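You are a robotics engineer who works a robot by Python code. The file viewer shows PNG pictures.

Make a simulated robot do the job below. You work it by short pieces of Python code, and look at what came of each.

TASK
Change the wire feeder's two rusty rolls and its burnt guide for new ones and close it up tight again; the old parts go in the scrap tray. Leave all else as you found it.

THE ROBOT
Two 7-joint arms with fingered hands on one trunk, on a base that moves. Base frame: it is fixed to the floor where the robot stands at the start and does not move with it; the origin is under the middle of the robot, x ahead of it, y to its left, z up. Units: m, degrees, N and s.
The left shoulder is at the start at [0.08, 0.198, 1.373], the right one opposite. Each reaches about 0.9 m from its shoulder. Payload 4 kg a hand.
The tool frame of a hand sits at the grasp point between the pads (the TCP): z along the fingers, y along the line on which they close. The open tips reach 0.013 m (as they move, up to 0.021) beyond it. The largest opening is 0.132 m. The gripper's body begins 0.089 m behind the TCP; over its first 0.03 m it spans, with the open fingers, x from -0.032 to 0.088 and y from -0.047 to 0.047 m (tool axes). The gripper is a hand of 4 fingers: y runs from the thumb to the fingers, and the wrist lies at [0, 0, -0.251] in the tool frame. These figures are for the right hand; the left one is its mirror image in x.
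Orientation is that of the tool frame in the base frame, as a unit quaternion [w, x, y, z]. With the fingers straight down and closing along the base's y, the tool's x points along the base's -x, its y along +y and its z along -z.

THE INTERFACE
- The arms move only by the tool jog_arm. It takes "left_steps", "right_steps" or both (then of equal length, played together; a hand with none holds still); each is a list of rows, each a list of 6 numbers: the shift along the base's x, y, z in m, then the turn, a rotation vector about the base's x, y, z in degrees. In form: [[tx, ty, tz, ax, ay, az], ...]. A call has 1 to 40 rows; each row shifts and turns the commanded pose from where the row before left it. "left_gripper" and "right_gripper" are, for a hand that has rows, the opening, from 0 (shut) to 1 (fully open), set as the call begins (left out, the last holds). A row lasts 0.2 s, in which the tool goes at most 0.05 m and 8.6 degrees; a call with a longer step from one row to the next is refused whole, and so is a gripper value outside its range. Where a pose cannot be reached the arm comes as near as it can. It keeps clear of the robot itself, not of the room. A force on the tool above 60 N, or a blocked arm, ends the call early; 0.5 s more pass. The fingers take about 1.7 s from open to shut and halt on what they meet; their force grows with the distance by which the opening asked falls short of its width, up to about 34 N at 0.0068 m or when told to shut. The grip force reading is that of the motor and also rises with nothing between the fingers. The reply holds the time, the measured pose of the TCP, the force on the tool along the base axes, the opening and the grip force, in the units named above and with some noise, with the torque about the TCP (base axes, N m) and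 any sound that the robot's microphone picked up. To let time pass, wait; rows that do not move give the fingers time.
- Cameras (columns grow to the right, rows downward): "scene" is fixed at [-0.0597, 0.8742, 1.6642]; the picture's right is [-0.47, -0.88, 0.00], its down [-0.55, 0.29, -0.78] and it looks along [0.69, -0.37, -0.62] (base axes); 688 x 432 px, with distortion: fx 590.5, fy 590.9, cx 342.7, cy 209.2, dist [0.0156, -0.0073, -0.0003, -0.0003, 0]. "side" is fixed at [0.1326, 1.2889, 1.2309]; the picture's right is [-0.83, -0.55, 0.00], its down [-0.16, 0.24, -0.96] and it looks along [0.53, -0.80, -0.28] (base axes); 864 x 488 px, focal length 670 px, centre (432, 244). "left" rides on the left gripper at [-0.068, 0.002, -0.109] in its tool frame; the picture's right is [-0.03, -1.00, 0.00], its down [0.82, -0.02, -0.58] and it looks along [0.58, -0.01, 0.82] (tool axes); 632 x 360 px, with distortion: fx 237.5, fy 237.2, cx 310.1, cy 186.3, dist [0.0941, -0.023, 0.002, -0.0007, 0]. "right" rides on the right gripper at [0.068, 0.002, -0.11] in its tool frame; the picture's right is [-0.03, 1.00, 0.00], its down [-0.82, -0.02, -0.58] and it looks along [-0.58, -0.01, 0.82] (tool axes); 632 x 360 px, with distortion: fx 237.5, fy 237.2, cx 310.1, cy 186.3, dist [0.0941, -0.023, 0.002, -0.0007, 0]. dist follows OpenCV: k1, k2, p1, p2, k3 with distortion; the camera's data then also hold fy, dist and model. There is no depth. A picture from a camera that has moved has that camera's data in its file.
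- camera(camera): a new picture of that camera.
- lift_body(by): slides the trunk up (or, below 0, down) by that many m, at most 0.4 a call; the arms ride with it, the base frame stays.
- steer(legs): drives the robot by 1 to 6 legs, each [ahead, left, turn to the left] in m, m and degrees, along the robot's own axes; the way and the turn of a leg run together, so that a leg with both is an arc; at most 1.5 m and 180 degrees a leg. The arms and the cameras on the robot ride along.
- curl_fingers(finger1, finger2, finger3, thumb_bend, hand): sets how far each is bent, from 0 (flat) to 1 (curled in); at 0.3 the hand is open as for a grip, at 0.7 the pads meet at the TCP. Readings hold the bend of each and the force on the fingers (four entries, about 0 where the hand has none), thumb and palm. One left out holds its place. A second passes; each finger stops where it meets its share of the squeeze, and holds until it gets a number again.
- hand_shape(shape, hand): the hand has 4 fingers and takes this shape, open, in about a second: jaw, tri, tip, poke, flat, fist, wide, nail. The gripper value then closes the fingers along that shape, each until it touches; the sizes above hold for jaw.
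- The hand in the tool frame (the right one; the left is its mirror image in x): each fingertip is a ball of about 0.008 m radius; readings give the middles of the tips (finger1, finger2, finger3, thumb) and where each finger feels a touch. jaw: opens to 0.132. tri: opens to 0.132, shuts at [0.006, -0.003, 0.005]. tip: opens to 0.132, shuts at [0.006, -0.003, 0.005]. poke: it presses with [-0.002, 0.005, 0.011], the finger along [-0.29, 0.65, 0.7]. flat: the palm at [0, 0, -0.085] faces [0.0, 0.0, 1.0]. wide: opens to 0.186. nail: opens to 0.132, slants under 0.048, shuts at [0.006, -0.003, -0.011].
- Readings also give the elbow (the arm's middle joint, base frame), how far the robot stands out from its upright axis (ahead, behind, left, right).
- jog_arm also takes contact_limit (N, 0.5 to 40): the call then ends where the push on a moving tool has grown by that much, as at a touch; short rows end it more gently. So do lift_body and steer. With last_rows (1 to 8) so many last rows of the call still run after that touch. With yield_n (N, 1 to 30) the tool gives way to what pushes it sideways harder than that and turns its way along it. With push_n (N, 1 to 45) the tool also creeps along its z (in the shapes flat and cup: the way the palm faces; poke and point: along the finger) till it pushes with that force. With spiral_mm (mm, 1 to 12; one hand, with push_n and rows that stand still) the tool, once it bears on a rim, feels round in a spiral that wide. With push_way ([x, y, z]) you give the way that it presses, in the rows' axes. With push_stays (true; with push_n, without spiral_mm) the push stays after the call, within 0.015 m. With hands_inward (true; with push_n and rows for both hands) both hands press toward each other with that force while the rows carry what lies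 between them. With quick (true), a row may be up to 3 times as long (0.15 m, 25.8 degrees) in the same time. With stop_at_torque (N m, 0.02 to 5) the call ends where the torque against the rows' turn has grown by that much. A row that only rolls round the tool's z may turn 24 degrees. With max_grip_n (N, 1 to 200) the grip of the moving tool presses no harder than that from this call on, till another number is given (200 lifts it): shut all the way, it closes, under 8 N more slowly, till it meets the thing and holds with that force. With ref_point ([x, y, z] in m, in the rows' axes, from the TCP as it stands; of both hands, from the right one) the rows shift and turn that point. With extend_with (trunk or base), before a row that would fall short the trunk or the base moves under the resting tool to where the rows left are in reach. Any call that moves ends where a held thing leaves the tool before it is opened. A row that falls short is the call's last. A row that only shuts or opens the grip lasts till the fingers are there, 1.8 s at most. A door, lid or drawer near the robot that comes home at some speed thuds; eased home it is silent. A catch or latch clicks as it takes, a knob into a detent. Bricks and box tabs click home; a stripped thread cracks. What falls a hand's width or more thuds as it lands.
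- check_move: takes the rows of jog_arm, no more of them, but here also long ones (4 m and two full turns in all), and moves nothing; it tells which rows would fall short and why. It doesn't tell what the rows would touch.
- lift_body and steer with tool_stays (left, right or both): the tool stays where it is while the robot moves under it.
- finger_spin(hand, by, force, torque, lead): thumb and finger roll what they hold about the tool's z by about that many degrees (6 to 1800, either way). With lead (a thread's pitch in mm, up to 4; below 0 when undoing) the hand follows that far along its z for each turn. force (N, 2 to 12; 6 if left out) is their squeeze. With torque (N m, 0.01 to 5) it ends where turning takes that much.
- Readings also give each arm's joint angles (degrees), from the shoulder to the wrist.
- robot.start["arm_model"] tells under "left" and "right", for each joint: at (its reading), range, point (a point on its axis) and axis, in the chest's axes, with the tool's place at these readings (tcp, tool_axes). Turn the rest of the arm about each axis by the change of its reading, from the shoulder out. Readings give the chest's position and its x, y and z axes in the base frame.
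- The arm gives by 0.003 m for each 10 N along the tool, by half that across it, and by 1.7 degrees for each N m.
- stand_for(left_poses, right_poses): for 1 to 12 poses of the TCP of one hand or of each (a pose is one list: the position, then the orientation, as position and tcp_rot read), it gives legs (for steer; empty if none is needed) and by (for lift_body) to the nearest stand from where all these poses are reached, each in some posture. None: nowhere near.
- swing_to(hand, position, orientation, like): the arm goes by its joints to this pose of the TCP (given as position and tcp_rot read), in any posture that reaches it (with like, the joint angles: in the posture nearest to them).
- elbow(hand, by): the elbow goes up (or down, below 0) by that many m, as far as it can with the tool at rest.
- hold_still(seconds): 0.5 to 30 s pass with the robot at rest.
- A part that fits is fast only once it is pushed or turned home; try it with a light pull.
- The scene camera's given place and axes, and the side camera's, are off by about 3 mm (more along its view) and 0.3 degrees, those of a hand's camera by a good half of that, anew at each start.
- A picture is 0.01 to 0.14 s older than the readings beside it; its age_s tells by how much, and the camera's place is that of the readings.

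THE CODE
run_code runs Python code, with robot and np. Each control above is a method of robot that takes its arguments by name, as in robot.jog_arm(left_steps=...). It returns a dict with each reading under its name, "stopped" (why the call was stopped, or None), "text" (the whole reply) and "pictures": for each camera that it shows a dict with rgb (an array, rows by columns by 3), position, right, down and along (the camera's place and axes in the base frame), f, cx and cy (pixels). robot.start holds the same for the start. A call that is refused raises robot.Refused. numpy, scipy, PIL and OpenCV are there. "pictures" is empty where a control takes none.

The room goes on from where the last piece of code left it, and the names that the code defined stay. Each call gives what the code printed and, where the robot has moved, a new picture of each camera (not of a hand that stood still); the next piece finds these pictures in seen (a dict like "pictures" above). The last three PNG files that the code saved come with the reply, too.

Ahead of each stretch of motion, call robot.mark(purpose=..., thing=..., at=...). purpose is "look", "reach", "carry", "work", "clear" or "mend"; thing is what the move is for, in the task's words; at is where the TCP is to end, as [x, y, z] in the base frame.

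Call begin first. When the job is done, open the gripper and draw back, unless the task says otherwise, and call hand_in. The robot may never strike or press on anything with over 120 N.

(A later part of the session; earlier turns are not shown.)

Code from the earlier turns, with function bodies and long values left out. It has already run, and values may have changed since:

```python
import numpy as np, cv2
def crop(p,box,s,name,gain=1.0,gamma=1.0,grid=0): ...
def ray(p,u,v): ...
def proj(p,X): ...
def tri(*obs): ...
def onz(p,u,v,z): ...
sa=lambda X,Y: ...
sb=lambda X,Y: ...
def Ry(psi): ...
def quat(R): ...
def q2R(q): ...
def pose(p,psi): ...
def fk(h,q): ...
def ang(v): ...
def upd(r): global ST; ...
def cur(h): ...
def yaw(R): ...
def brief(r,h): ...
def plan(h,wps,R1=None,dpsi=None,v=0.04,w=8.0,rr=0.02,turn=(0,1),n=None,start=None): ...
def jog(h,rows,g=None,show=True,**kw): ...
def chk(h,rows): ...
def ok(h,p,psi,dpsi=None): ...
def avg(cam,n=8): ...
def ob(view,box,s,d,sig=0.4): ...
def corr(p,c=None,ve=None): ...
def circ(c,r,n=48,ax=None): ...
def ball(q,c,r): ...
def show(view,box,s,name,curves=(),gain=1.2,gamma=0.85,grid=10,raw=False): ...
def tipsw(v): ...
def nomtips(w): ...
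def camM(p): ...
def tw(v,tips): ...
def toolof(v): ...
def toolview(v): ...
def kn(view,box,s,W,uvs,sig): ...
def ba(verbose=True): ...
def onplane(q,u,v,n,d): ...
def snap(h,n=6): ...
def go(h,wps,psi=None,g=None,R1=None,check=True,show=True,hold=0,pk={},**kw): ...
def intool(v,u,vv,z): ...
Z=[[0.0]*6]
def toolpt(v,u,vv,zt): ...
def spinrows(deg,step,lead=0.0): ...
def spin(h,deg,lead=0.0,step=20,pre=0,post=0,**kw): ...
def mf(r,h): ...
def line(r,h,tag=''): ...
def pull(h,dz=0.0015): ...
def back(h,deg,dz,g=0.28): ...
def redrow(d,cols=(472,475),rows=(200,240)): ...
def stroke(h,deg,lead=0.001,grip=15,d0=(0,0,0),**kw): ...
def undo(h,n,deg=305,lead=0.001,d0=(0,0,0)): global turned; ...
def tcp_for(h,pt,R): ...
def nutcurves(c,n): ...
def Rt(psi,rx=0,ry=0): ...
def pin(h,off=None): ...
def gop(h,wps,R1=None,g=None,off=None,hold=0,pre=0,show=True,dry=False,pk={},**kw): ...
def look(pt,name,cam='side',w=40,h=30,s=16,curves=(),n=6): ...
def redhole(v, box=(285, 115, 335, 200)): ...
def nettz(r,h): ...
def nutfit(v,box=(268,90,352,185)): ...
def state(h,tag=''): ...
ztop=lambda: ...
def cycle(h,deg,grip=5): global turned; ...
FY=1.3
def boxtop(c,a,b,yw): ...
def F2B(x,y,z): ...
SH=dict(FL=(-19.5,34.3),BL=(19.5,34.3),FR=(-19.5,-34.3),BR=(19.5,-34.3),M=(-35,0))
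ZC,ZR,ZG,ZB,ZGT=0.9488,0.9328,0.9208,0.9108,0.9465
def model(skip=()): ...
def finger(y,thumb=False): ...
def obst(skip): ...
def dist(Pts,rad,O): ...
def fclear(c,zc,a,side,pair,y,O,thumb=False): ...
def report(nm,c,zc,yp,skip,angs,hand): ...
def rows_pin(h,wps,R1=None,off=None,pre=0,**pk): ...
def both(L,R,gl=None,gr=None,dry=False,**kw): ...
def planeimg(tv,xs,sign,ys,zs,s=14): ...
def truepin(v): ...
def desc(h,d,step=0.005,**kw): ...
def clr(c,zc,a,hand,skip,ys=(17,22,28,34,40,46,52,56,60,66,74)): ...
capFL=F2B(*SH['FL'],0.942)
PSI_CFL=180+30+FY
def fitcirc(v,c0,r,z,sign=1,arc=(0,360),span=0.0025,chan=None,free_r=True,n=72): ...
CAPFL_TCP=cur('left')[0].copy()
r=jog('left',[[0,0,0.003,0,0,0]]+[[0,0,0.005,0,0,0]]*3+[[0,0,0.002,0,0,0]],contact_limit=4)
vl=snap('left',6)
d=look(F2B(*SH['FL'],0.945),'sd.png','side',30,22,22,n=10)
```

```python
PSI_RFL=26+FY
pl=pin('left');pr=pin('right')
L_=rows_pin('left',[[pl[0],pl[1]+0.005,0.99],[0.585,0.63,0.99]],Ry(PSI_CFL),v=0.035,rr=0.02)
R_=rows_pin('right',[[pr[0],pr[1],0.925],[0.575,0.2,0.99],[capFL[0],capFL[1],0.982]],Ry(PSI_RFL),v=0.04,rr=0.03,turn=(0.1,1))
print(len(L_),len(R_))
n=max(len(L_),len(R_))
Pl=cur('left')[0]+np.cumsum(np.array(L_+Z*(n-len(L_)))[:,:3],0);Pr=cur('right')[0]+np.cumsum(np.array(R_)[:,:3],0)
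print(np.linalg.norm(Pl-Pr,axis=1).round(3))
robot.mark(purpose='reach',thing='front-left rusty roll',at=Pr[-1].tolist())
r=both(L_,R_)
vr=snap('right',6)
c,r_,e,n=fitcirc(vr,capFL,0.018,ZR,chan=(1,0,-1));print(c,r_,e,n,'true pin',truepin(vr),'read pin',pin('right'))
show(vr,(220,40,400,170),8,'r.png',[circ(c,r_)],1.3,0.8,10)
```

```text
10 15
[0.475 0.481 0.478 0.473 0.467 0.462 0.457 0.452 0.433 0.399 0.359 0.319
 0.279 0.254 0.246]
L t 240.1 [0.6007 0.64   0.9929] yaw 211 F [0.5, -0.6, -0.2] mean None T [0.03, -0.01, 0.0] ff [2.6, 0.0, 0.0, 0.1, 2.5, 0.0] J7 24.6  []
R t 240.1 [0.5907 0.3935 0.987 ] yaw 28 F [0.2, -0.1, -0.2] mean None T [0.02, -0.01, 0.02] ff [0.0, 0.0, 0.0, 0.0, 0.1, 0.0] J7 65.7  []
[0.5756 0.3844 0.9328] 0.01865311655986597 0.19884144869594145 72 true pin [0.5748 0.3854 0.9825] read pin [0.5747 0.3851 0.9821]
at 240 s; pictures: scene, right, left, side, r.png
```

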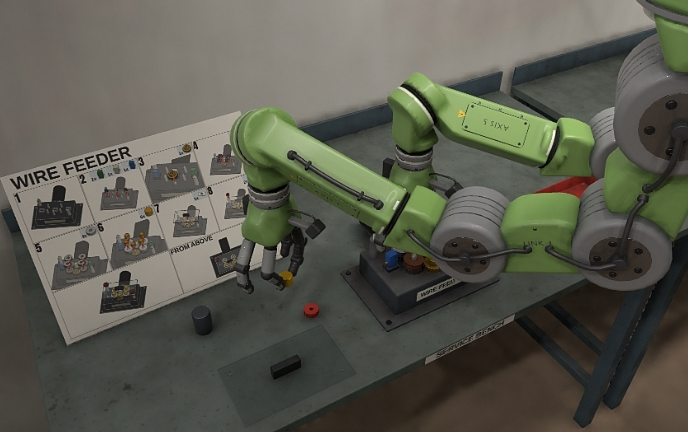

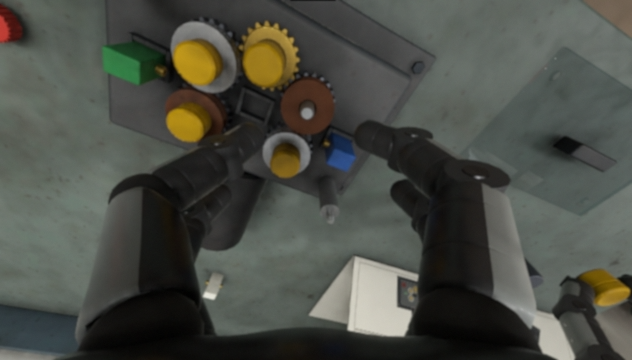

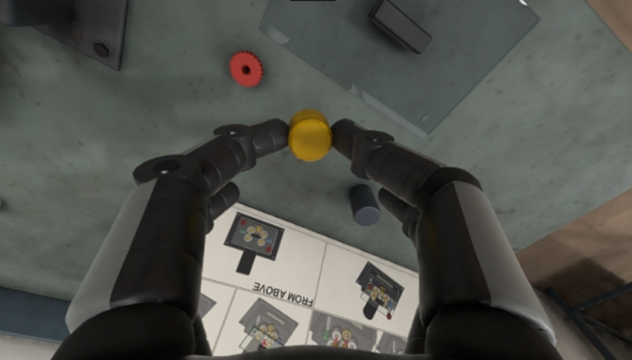

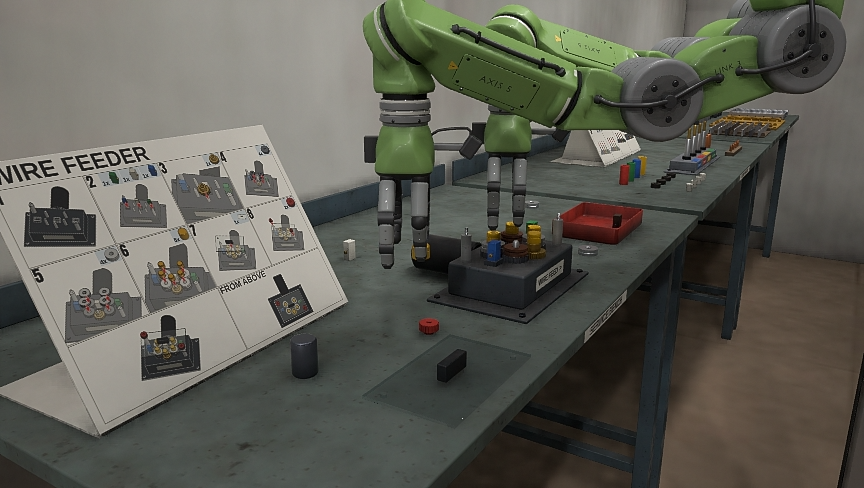

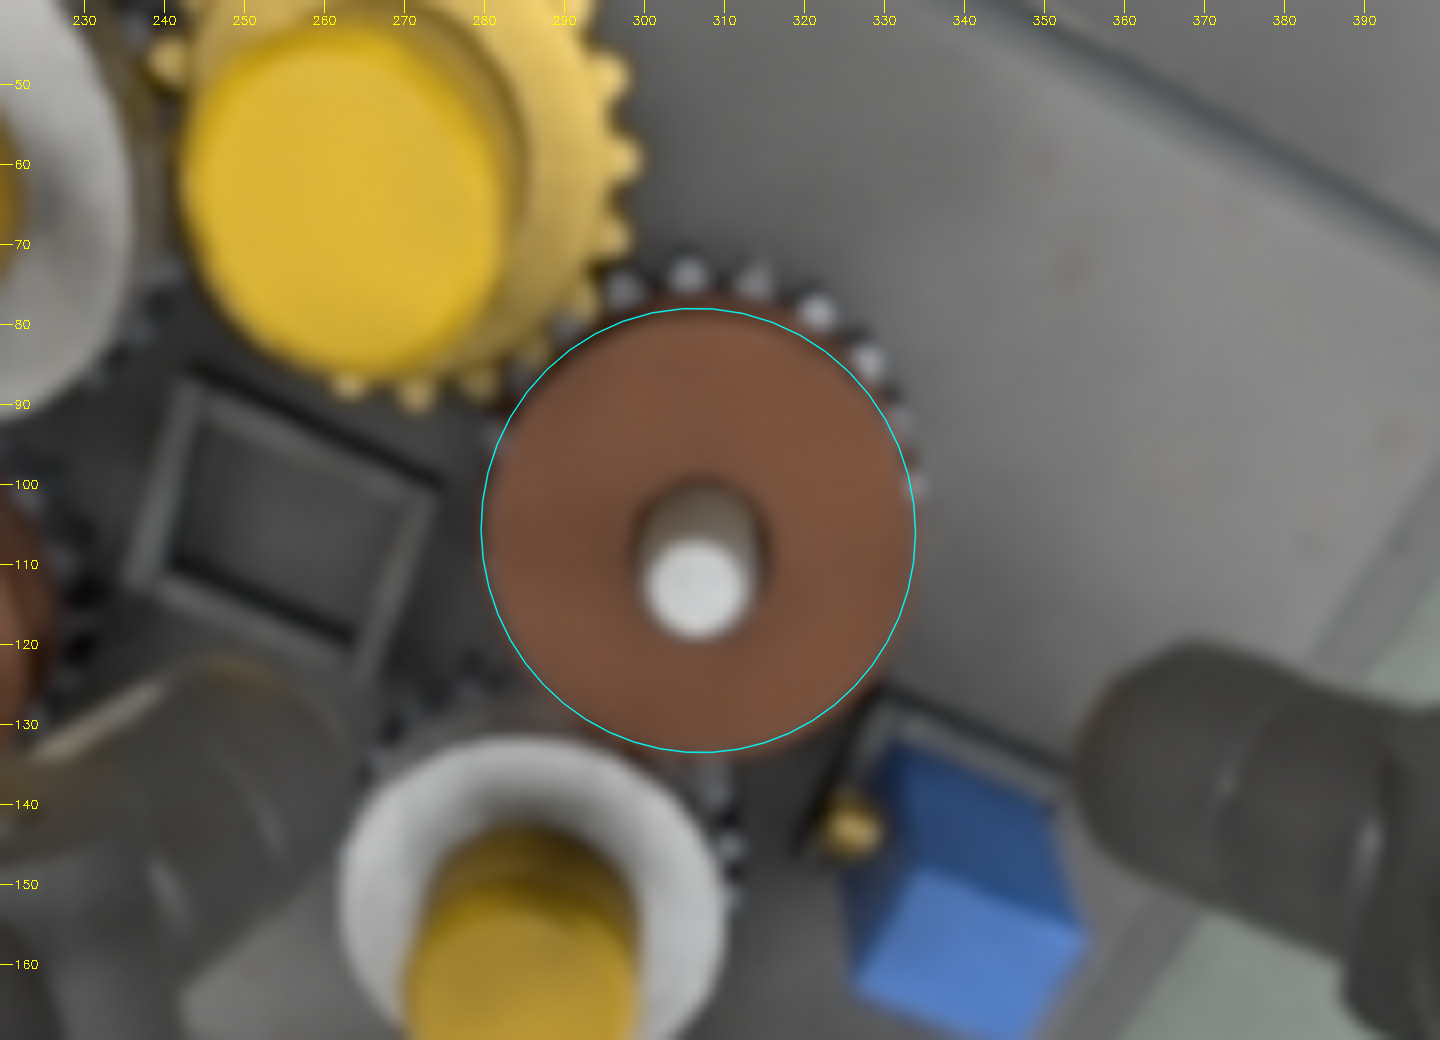

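```python
VSH_FL=vr
q=corr(vr);st=onz(q,306.6,113,0.944);print('shaft top',st)
cs,rs,e,n=fitcirc(vr,st,0.0042,0.944,span=0.0015);print(cs,rs,e)
tp=truepin(vr);d=np.array([0.5758,0.3847,0.9297])-tp;print(d)
robot.mark(purpose='reach',thing='front-left rusty roll',at=(cur('right')[0]+d).tolist())
r=desc('right',d,contact_limit=3,max_grip_n=8)
vr=snap('right',6)
c,r_,e,n=fitcirc(vr,capFL,0.018,ZR,chan=(1,0,-1),arc=(-60,120));p,R=toolof(vr);print(c,r_,e,n,'true pin',truepin(vr),'read pin',pin('right'),R.T@(c-p))
show(vr,(220,70,400,200),8,'r.png',[circ(np.r_[truepin(vr)[:2],ZR],0.018),circ(np.r_[truepin(vr)[:2],0.944],0.0042)],1.4,0.8,10)
```

```text
shaft top [0.5753 0.3839 0.944 ]
[0.5754 0.384  0.944 ] 0.0037558626602427463 0.059623923080306174
[ 0.001  -0.0007 -0.0528]
right t 243.1 p [0.5906 0.3945 0.9345] yaw 27.7 z [-0.004 -0.001 -1.   ] F [0.7, -0.2, -0.4] T [-0.01, 0.01, 0.02] w 0.0472 gf 0.1 stop None
   ff [0.1, 0.0, 0.0, 0.0, 0.1, 0.0] tips [[0.0177, 0.031, 0.0046], [-0.0176, 0.056, 0.0046], [-0.0182, -0.0563, 0.005], [0.0176, -0.0315, 0.0048]] J [-52.1, 41.8, 7.2, 47.8, 139.4, 119.6, 73.7]
   > left_touch: [[-0.0195, 0.0109, 0.0058], -, -, [-0.0179, -0.0116, 0.0062]]
   > right joints allow a turn about the tool's z of: [100.0, -250.0]
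[0.5761 0.3843 0.9328] 0.01851236420578105 0.10316929450420245 72 true pin [0.5758 0.3849 0.9288] read pin [0.5746 0.3861 0.9296] [ 0.018  -0.0007  0.001 ]
at 243 s; pictures: scene, right, side, r.png
```

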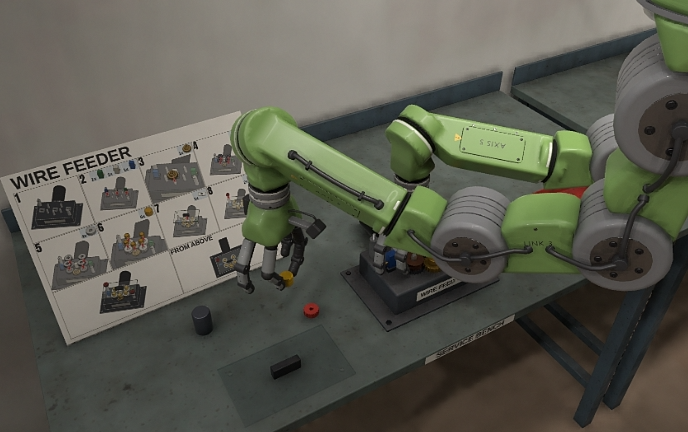

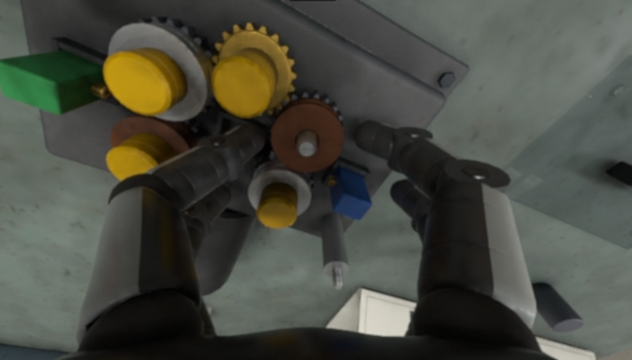

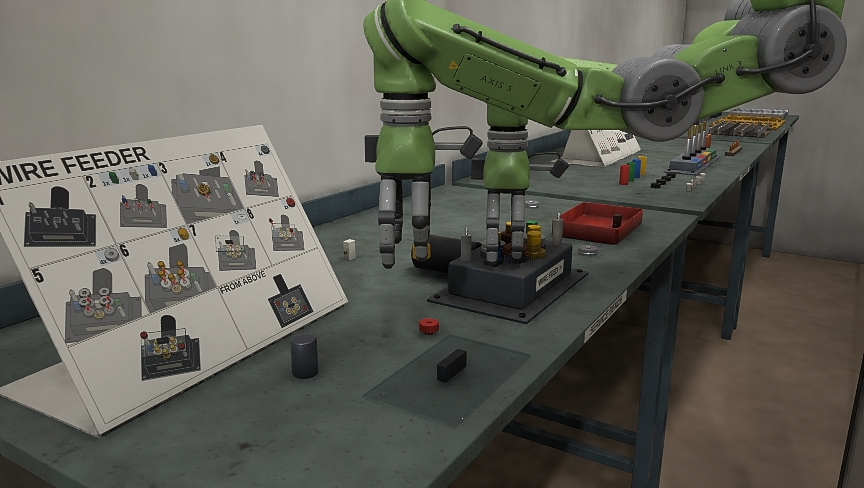

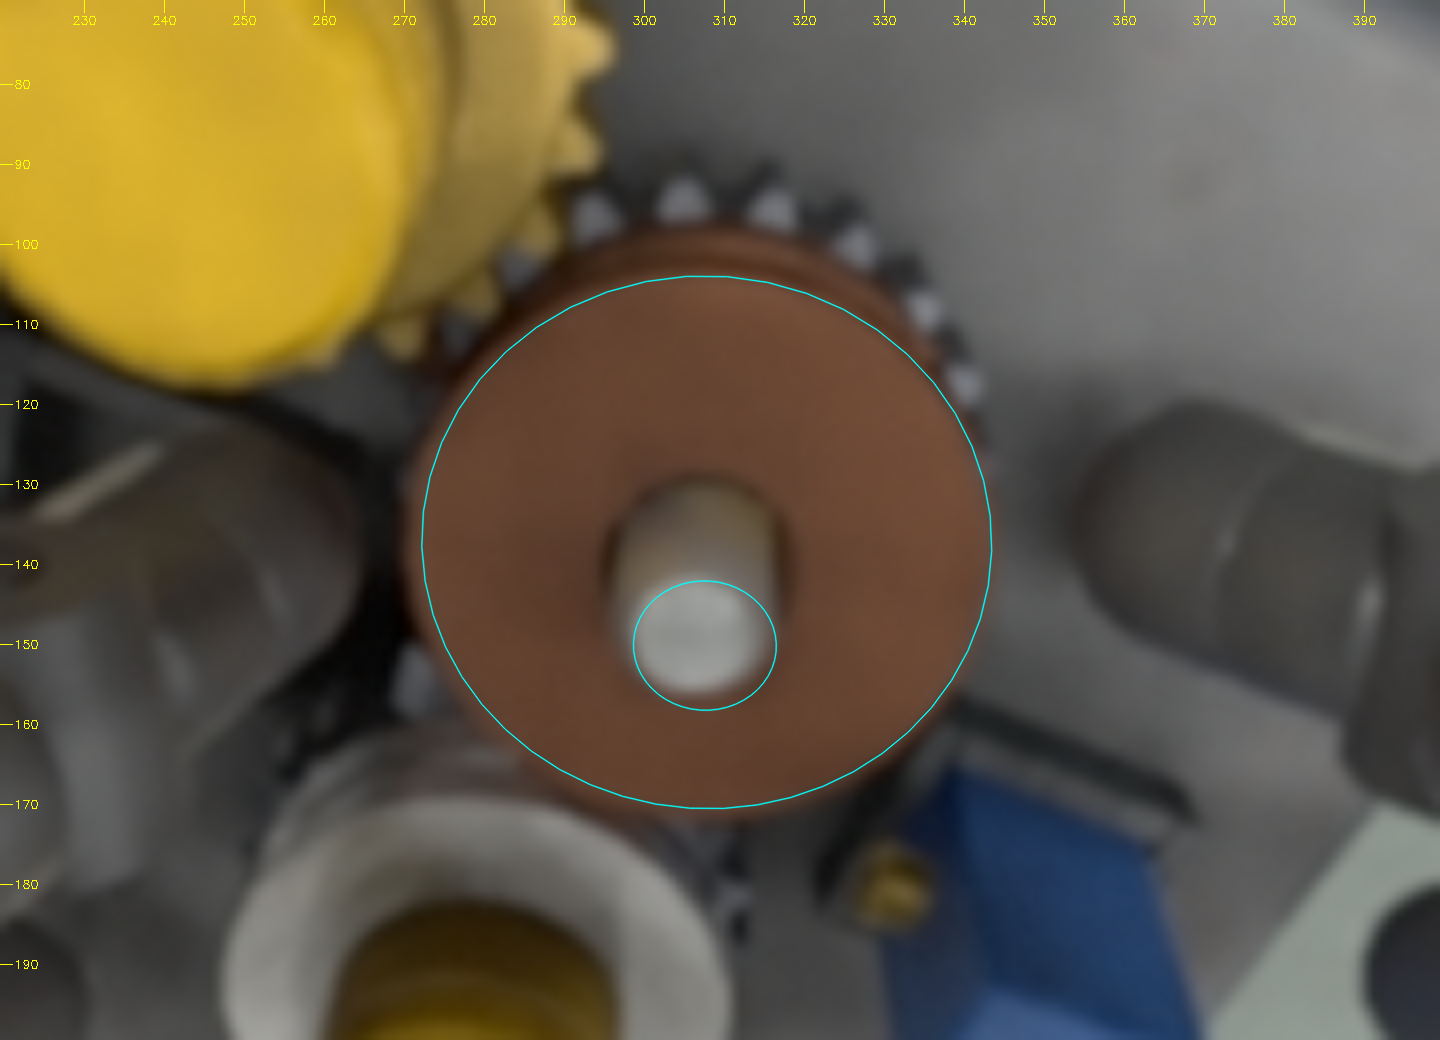

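```python
r=upd(robot.curl_fingers(finger1=0.68,thumb_bend=0.62,hand='right'));brief(r,'right');print(r['right_bend'])
vr=snap('right',6)
show(vr,(220,70,400,200),8,'r.png',[],1.4,0.8,10)
```

```text
right t 244.2 p [0.5922 0.391  0.9335] yaw 27.8 z [-0.003 -0.005 -1.   ] F [1.7, -4.0, 0.1] T [0.03, 0.0, 0.11] w 0.0335 gf 3.9 stop None
   ff [2.0, 0.0, 0.0, 0.1, 7.0, 0.0] tips [[0.0187, 0.0268, 0.0072], [-0.0176, 0.056, 0.0046], [-0.0182, -0.0563, 0.005], [0.0182, -0.0216, 0.0068]] J [-52.0, 41.8, 7.2, 47.7, 139.2, 119.6, 73.5]
   > left_mean force: [0.37, 0.16, -0.21]
   > left_touch: [[-0.0186, 0.0106, 0.0059], -, -, [-0.0188, -0.0117, 0.0053]]
   > right_mean force: [0.93, -1.64, 0.56]
   > right_touch: [[0.0178, 0.02, 0.0064], -, -, [0.0191, -0.0157, 0.0059]]
[0.58, 0.41, 0.41, 0.62]
at 244 s; pictures: scene, right, side, r.png
```

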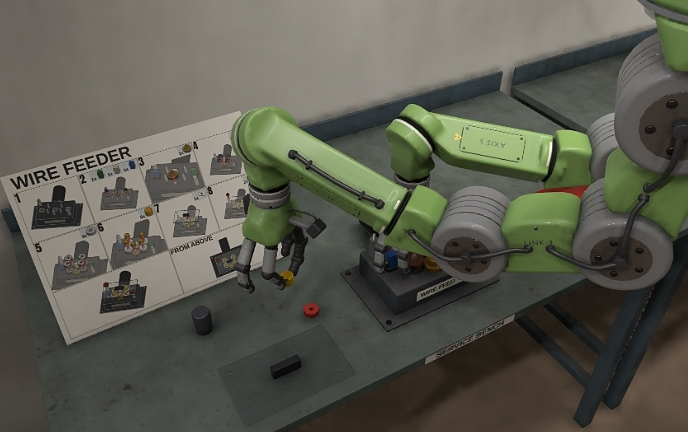

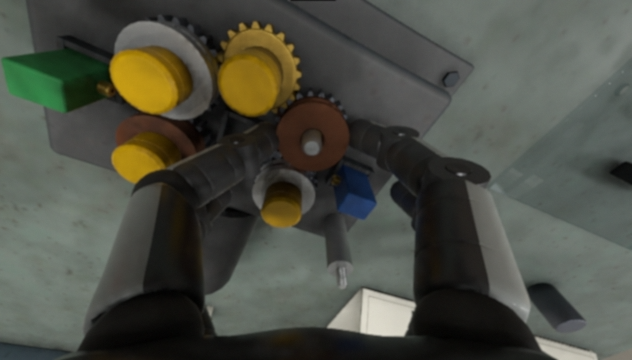

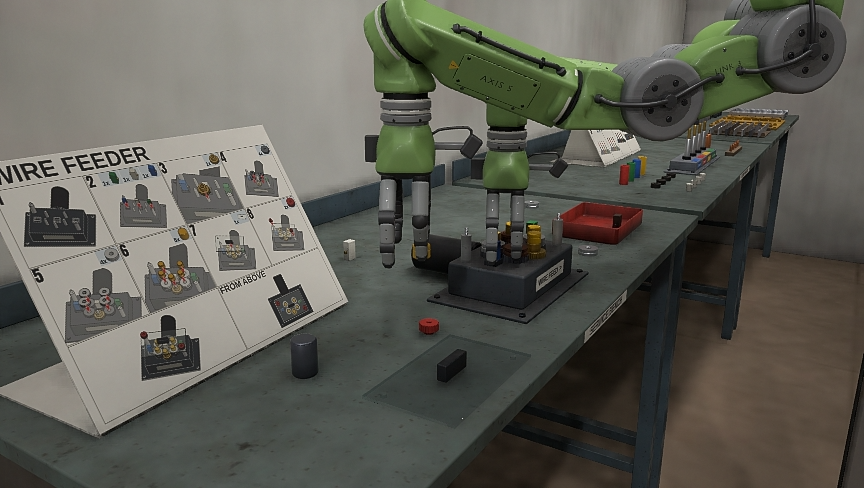

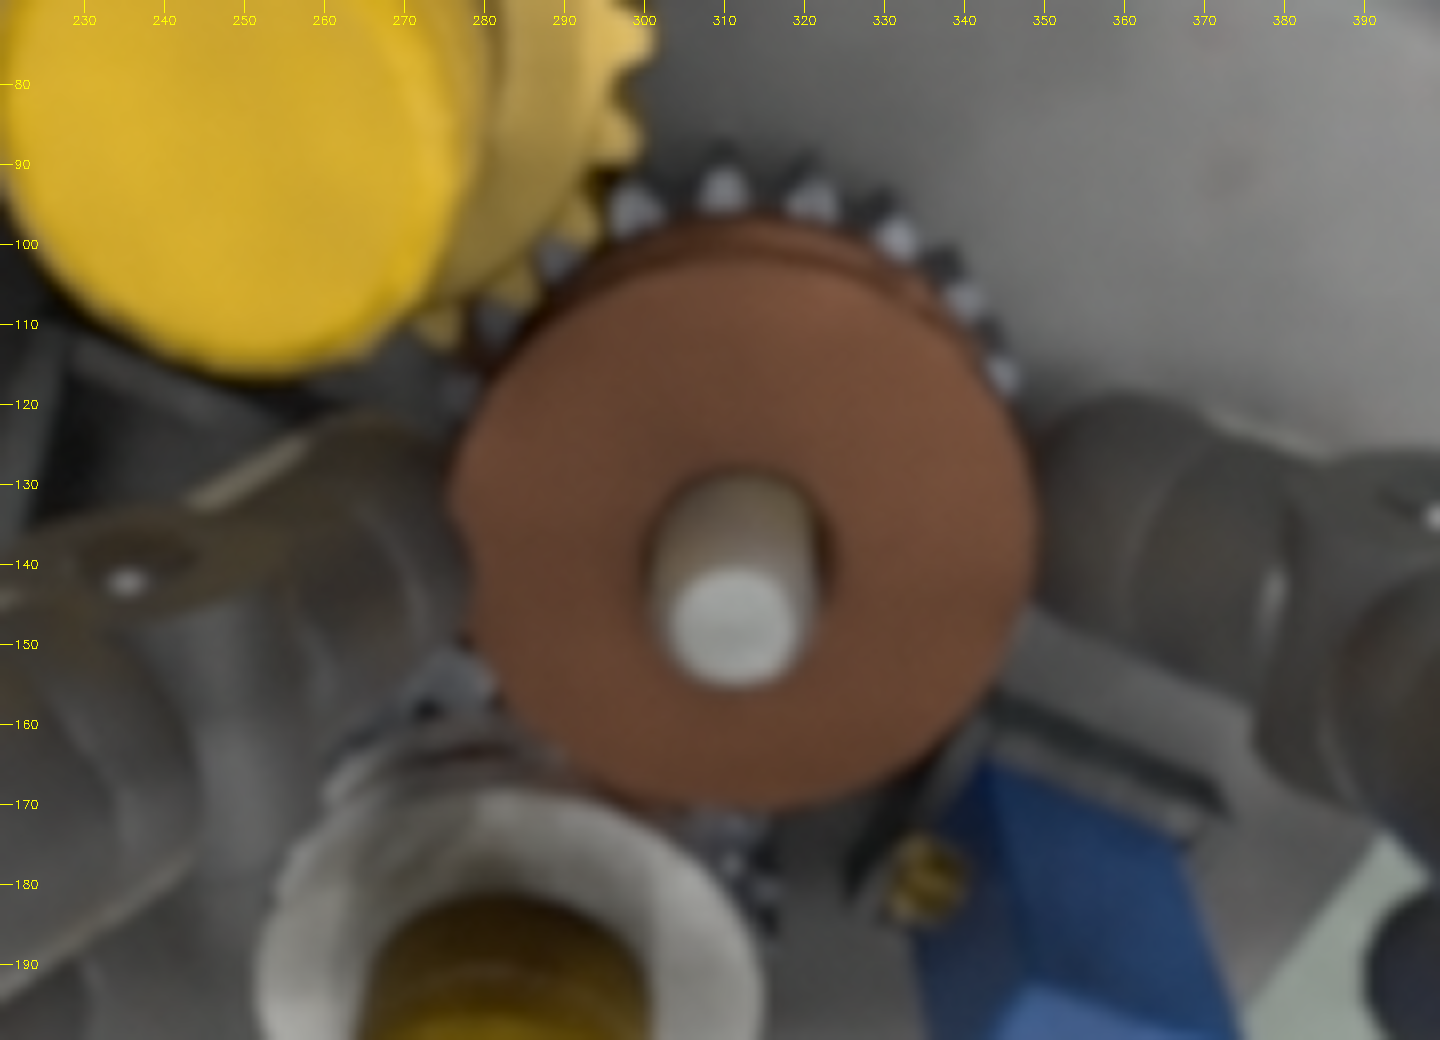

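```python
robot.mark(purpose='carry',thing='front-left rusty roll',at=[0.592,0.391,0.962])
r=jog('right',[[0.0015,-0.0029,0,0,0,0],[0,0,0.002,0,0,0],[0,0,0.004,0,0,0],[0,0,0.004,0,0,0]],contact_limit=5)
vr=snap('right',6)
show(vr,(220,70,400,200),8,'r.png',[],1.4,0.8,10)
d=look(F2B(*SH['FL'],0.935),'sd.png','side',30,22,22,n=10)
```

```text
right t 245.3 p [0.5922 0.3897 0.9422] yaw 27.8 z [-0.002 -0.    -1.   ] F [1.5, -0.6, -3.0] T [0.0, -0.04, 0.06] w 0.0335 gf 3.7 stop None
   ff [3.2, 0.0, 0.0, 0.0, 4.8, 0.0] tips [[0.018, 0.0281, 0.0079], [-0.0176, 0.056, 0.0046], [-0.0182, -0.0563, 0.005], [0.0176, -0.0213, 0.0052]] J [-51.8, 40.5, 9.0, 49.3, 137.7, 122.4, 71.7]
   > left_touch: [[-0.0187, 0.0106, 0.0064], -, -, [-0.0193, -0.0106, 0.0058]]
   > right_touch: [[0.0179, 0.0214, 0.0069], -, -, [0.018, -0.015, 0.0051]]
   > right joints allow a turn about the tool's z of: [100.0, -250.0]
at 245 s; pictures: scene, right, side, r.png, sd.png
```

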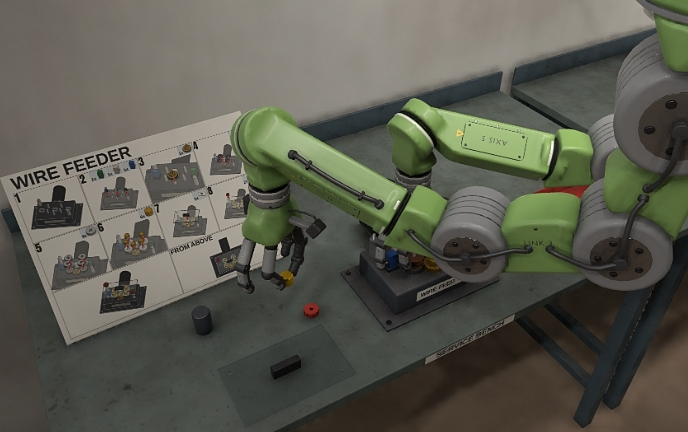

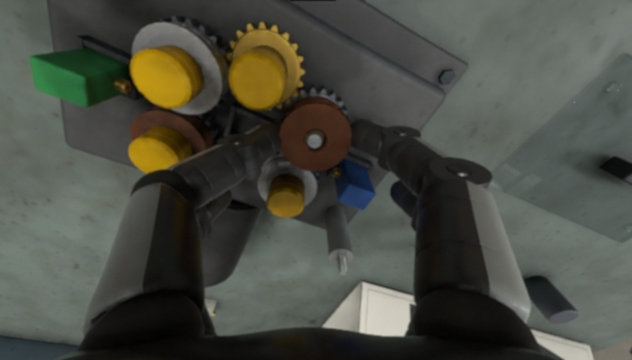

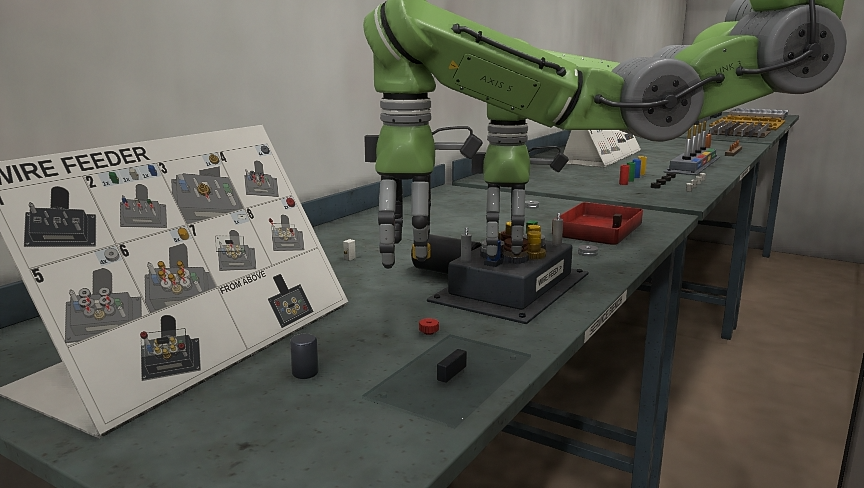

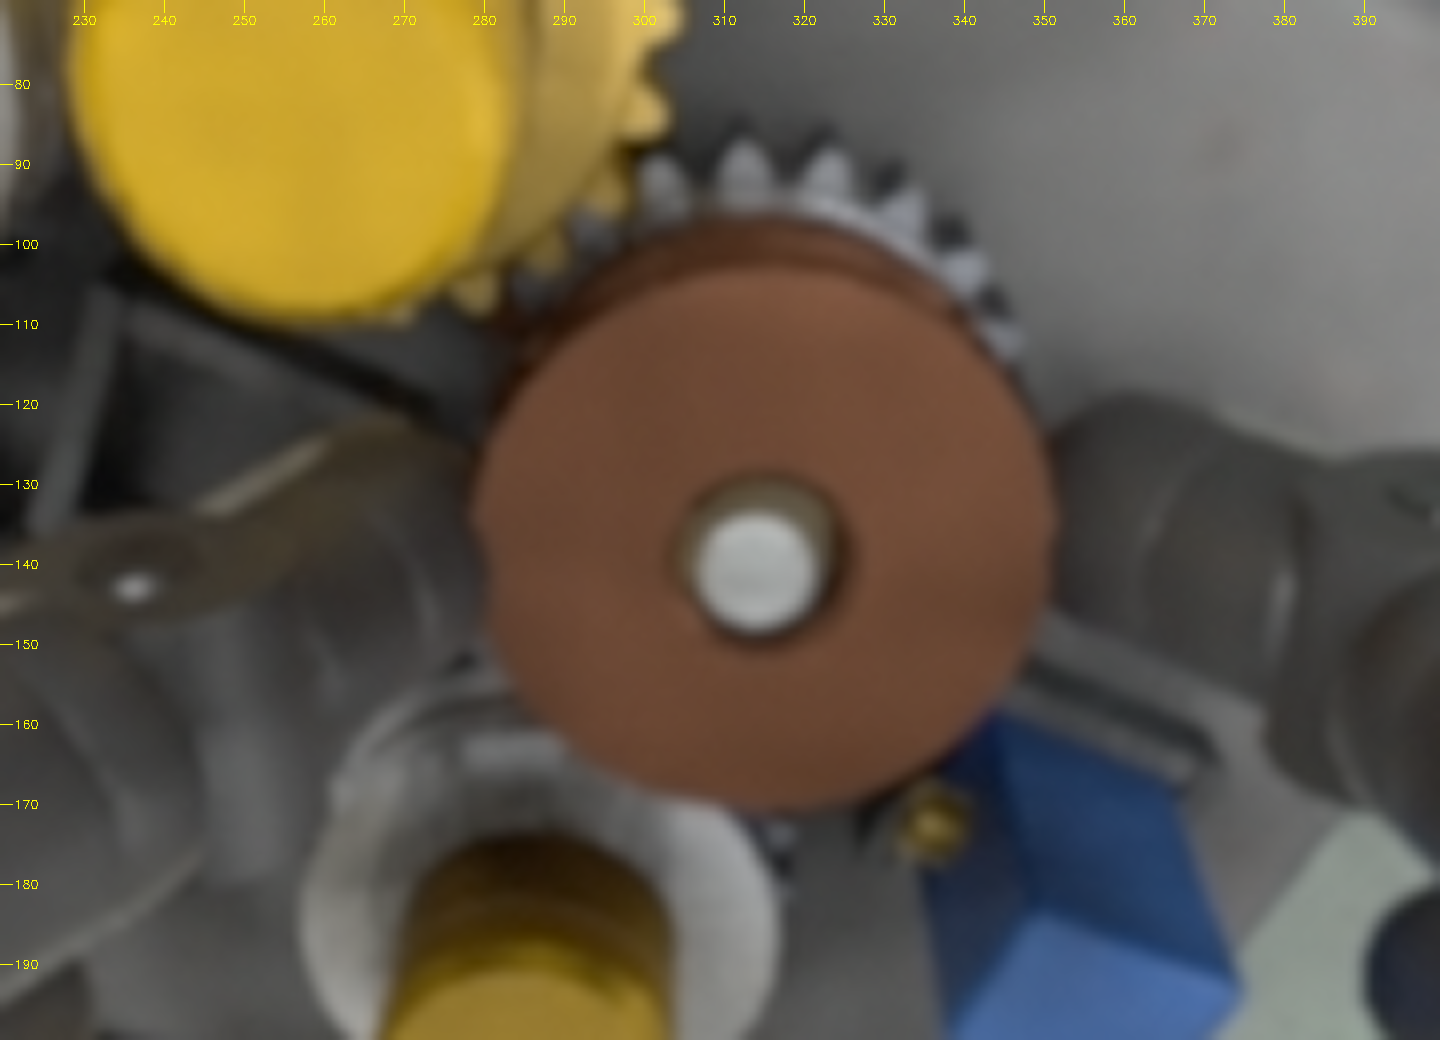

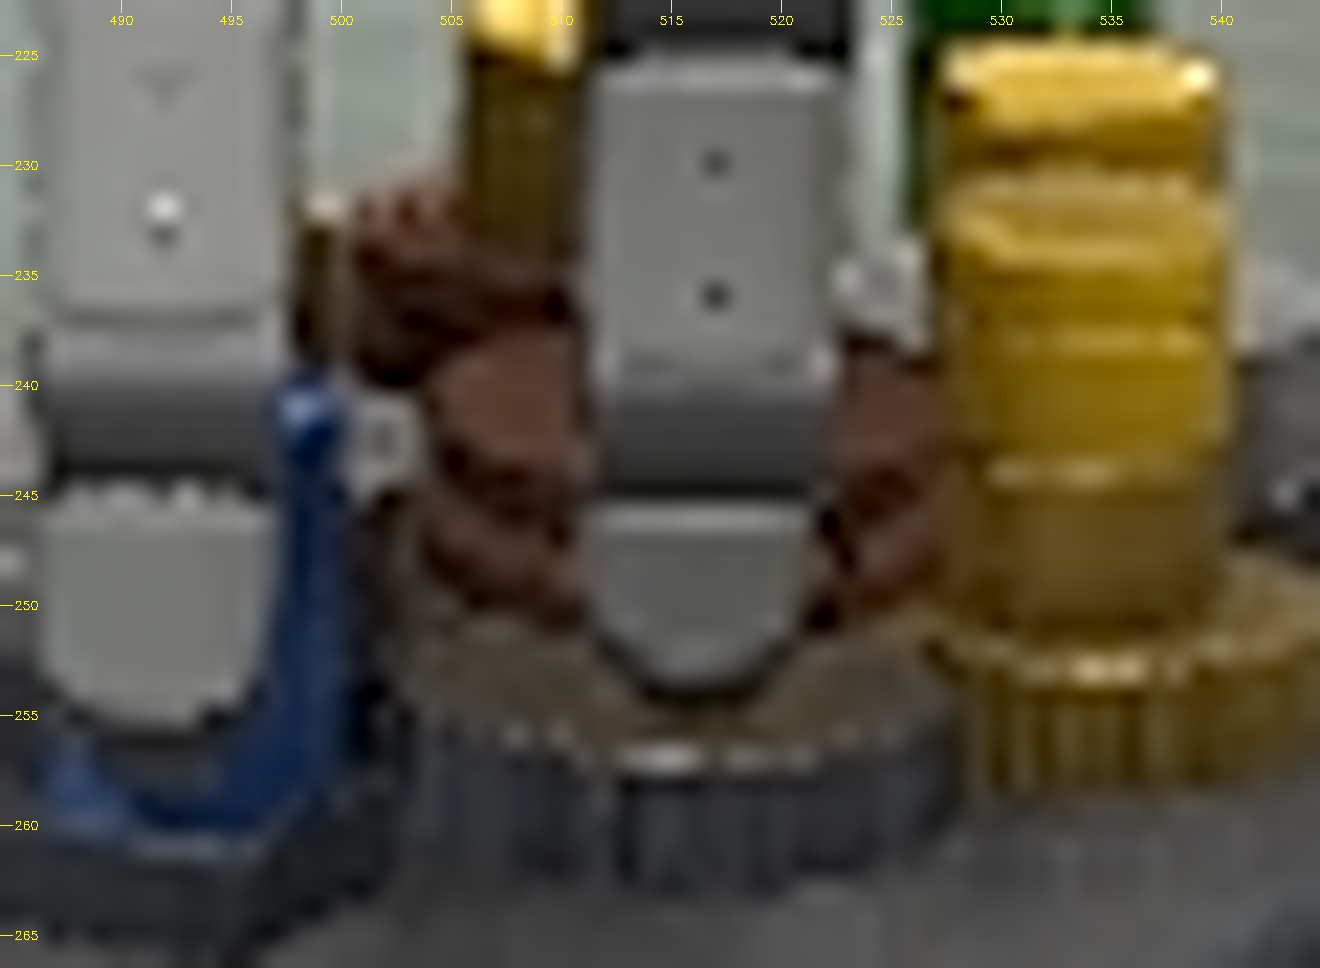

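```python
r=jog('right',[[0.001,-0.0008,0.002,0,0,0]]+[[0,0,0.005,0,0,0]]*3+[[0,0,0.003,0,0,0]],contact_limit=4)
vr=snap('right',6);VRFL1=vr
show(vr,(220,70,400,200),8,'r.png',[],1.4,0.8,10)
```

```text
right t 246.7 p [0.5931 0.3899 0.9651] yaw 27.8 z [-0.004 -0.001 -1.   ] F [0.4, 0.8, 0.0] T [-0.01, -0.01, 0.0] w 0.0335 gf 4.3 stop None
   ff [4.0, 0.1, 0.1, 0.0, 3.8, 0.0] tips [[0.0176, 0.0295, 0.0077], [-0.0176, 0.056, 0.0046], [-0.0182, -0.0563, 0.005], [0.0177, -0.0197, 0.005]] J [-51.7, 39.8, 11.9, 50.3, 134.6, 127.6, 68.6]
   > left_touch: [[-0.019, 0.0107, 0.0067], -, -, [-0.0181, -0.0108, 0.006]]
   > right_touch: [[0.0176, 0.0231, 0.0072], -, -, [0.0179, -0.0141, 0.0047]]
   > right joints allow a turn about the tool's z of: [100.0, -250.0]
at 247 s; pictures: scene, right, side, r.png
```

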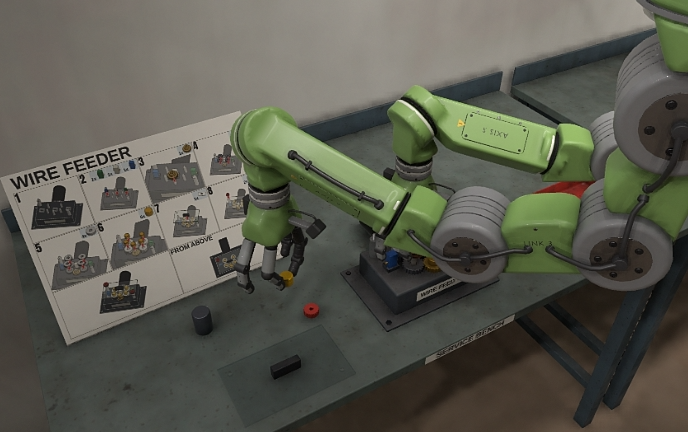

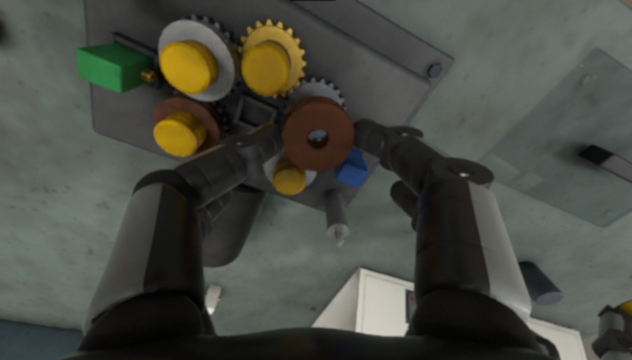

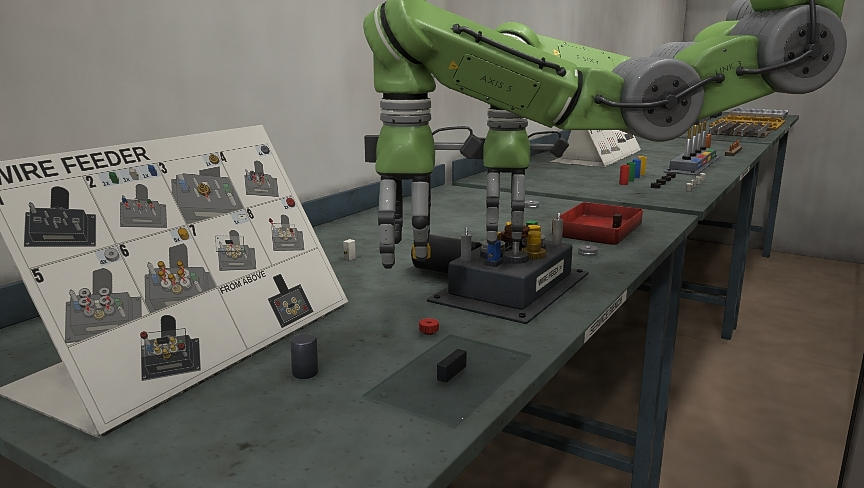

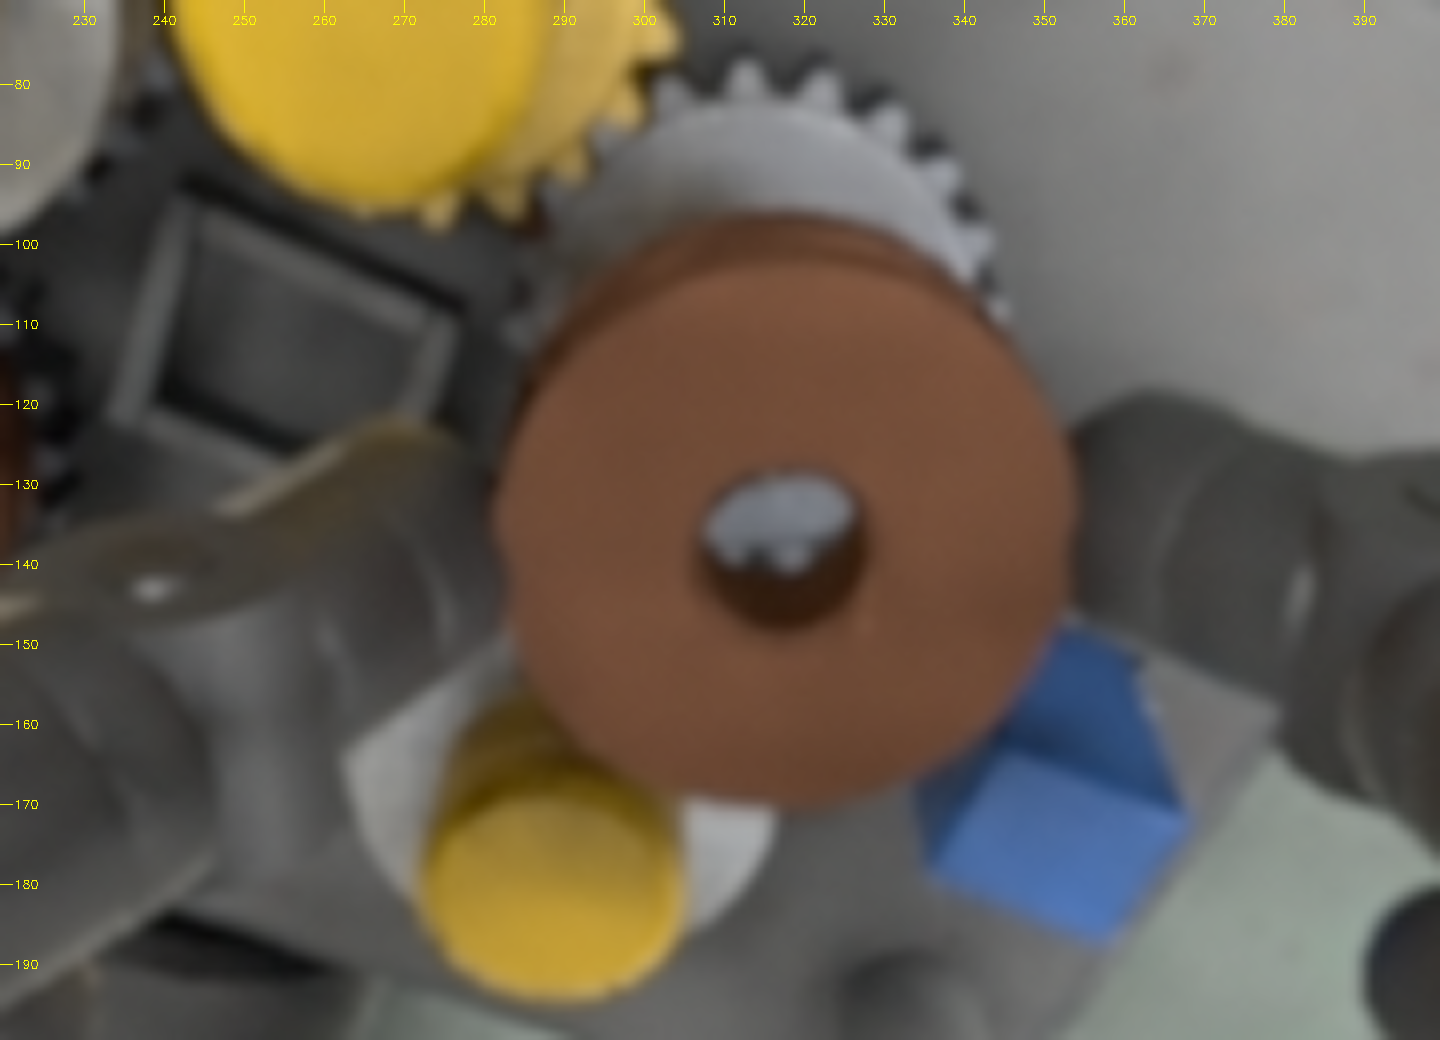

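```python
pr=pin('right')
robot.mark(purpose='carry',thing='front-left rusty roll',at=[0.621,-0.066,0.8715])
r=gop('right',[[pr[0],pr[1]-0.003,0.987],[0.59,0.2,0.987],[0.604,-0.074,0.925],[0.604,-0.074,0.8668]],Ry(12),pk=dict(v=0.035,rr=0.025,turn=(0.1,0.8)))
vr=snap('right',4)
```

```text
right t 251.0 p [ 0.6221 -0.0698  0.8713] yaw 11.9 z [ 0.    -0.002 -1.   ] F [0.4, -0.3, -0.3] T [0.0, -0.01, 0.0] w 0.0335 gf 3.6 stop None
   ff [3.8, 0.0, 0.0, 0.0, 3.9, 0.1] tips [[0.0176, 0.0295, 0.0077], [-0.0176, 0.056, 0.0046], [-0.0182, -0.0563, 0.005], [0.0176, -0.0193, 0.0042]] J [2.0, -7.4, 29.5, 81.5, 133.0, 129.9, 29.3]
   > left_touch: [[-0.0196, 0.0114, 0.0062], -, -, [-0.0199, -0.0112, 0.0062]]
   > right_touch: [[0.018, 0.0235, 0.0072], -, -, [0.0177, -0.0141, 0.0056]]
   > right joints allow a turn about the tool's z of: [140.0, -210.0]
at 251 s; pictures: scene, right, side
```

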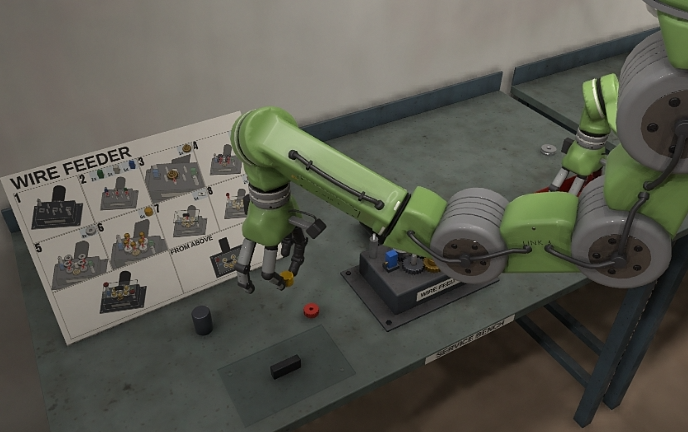

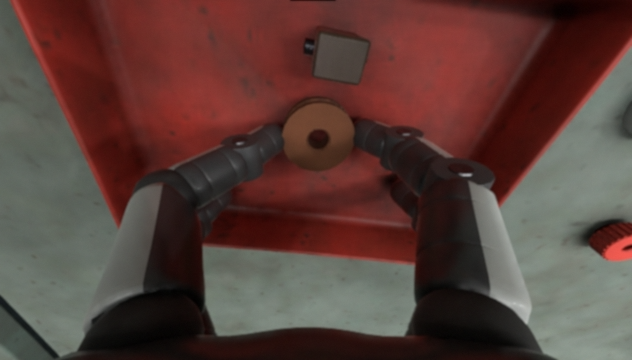

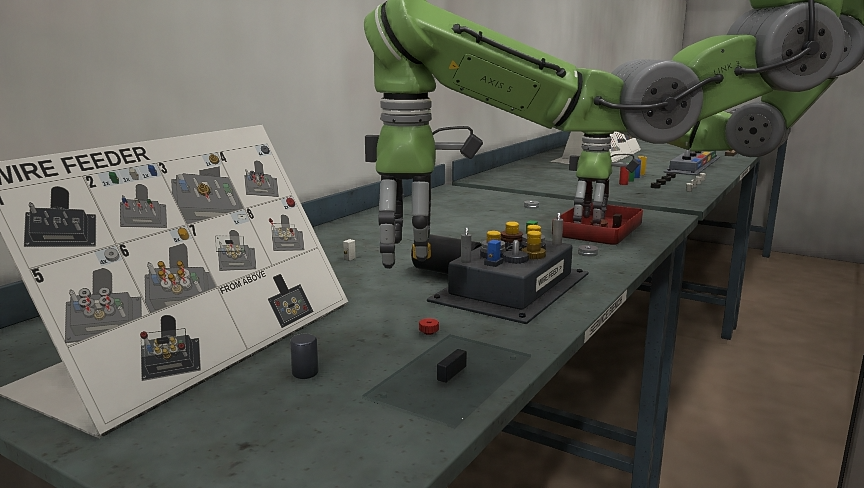

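```python
robot.mark(purpose='clear',thing='front-left rusty roll',at=cur('right')[0].tolist())
r=upd(robot.curl_fingers(finger1=0.55,thumb_bend=0.55,hand='right'));line(r,'right');print(r['right_fingertips'])
pr=pin('right');roll1=np.array([0.5599,0.1022,0.863])
robot.mark(purpose='reach',thing='first new roll',at=[0.576,0.110,0.895])
r=gop('right',[[pr[0],pr[1],0.915],[0.565,0.08,0.915],[roll1[0],roll1[1],0.89]],Ry(PSI_RFL),pk=dict(v=0.03,rr=0.02,turn=(0.2,0.9)))
vr=snap('right',6)
c,r_,e,n=fitcirc(vr,roll1,0.018,0.863,span=0.003);p,R=toolof(vr);print(c,r_,e,n,'true pin',truepin(vr),'read pin',pin('right'),R.T@(c-p))
show(vr,(220,50,400,180),8,'r.png',[circ(c,r_)],1.1,0.9,10)
```

```text
t 252.0 [ 0.6217 -0.0694  0.871 ] yaw 12 F [0.7, -0.5, -0.6] mean [0.29, -0.03, -0.29] T [0.05, 0.01, 0.0] ff [0.1, 0.0, 0.0, 0.0, 0.1, 0.0] J7 29.3  []
[[0.0175, 0.0339, 0.0066], [-0.0176, 0.056, 0.0046], [-0.0182, -0.0563, 0.005], [0.0178, -0.0312, 0.0054]]
right t 254.7 p [0.576  0.1113 0.8957] yaw 27.3 z [ 0.001  0.006 -1.   ] F [-0.8, -0.9, -0.1] T [0.0, -0.02, -0.02] w 0.0502 gf 0.1 stop None
   ff [0.1, 0.0, 0.1, 0.1, 0.1, 0.1] tips [[0.018, 0.0328, 0.0059], [-0.0176, 0.056, 0.0046], [-0.0182, -0.0563, 0.005], [0.0185, -0.0328, 0.005]] J [-26.3, -8.2, 30.6, 86.7, 126.6, 139.6, 35.3]
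   > left_touch: [[-0.0198, 0.0116, 0.0057], -, -, [-0.019, -0.0114, 0.0062]]
   > right joints allow a turn about the tool's z of: [140.0, -220.0]
[0.5599 0.1027 0.863 ] 0.018592409513554103 0.005797242465084562 72 true pin [0.5592 0.102  0.8906] read pin [0.56   0.1031 0.8906] [0.0171 0.0002 0.0326]
at 255 s; pictures: scene, right, side, r.png
```

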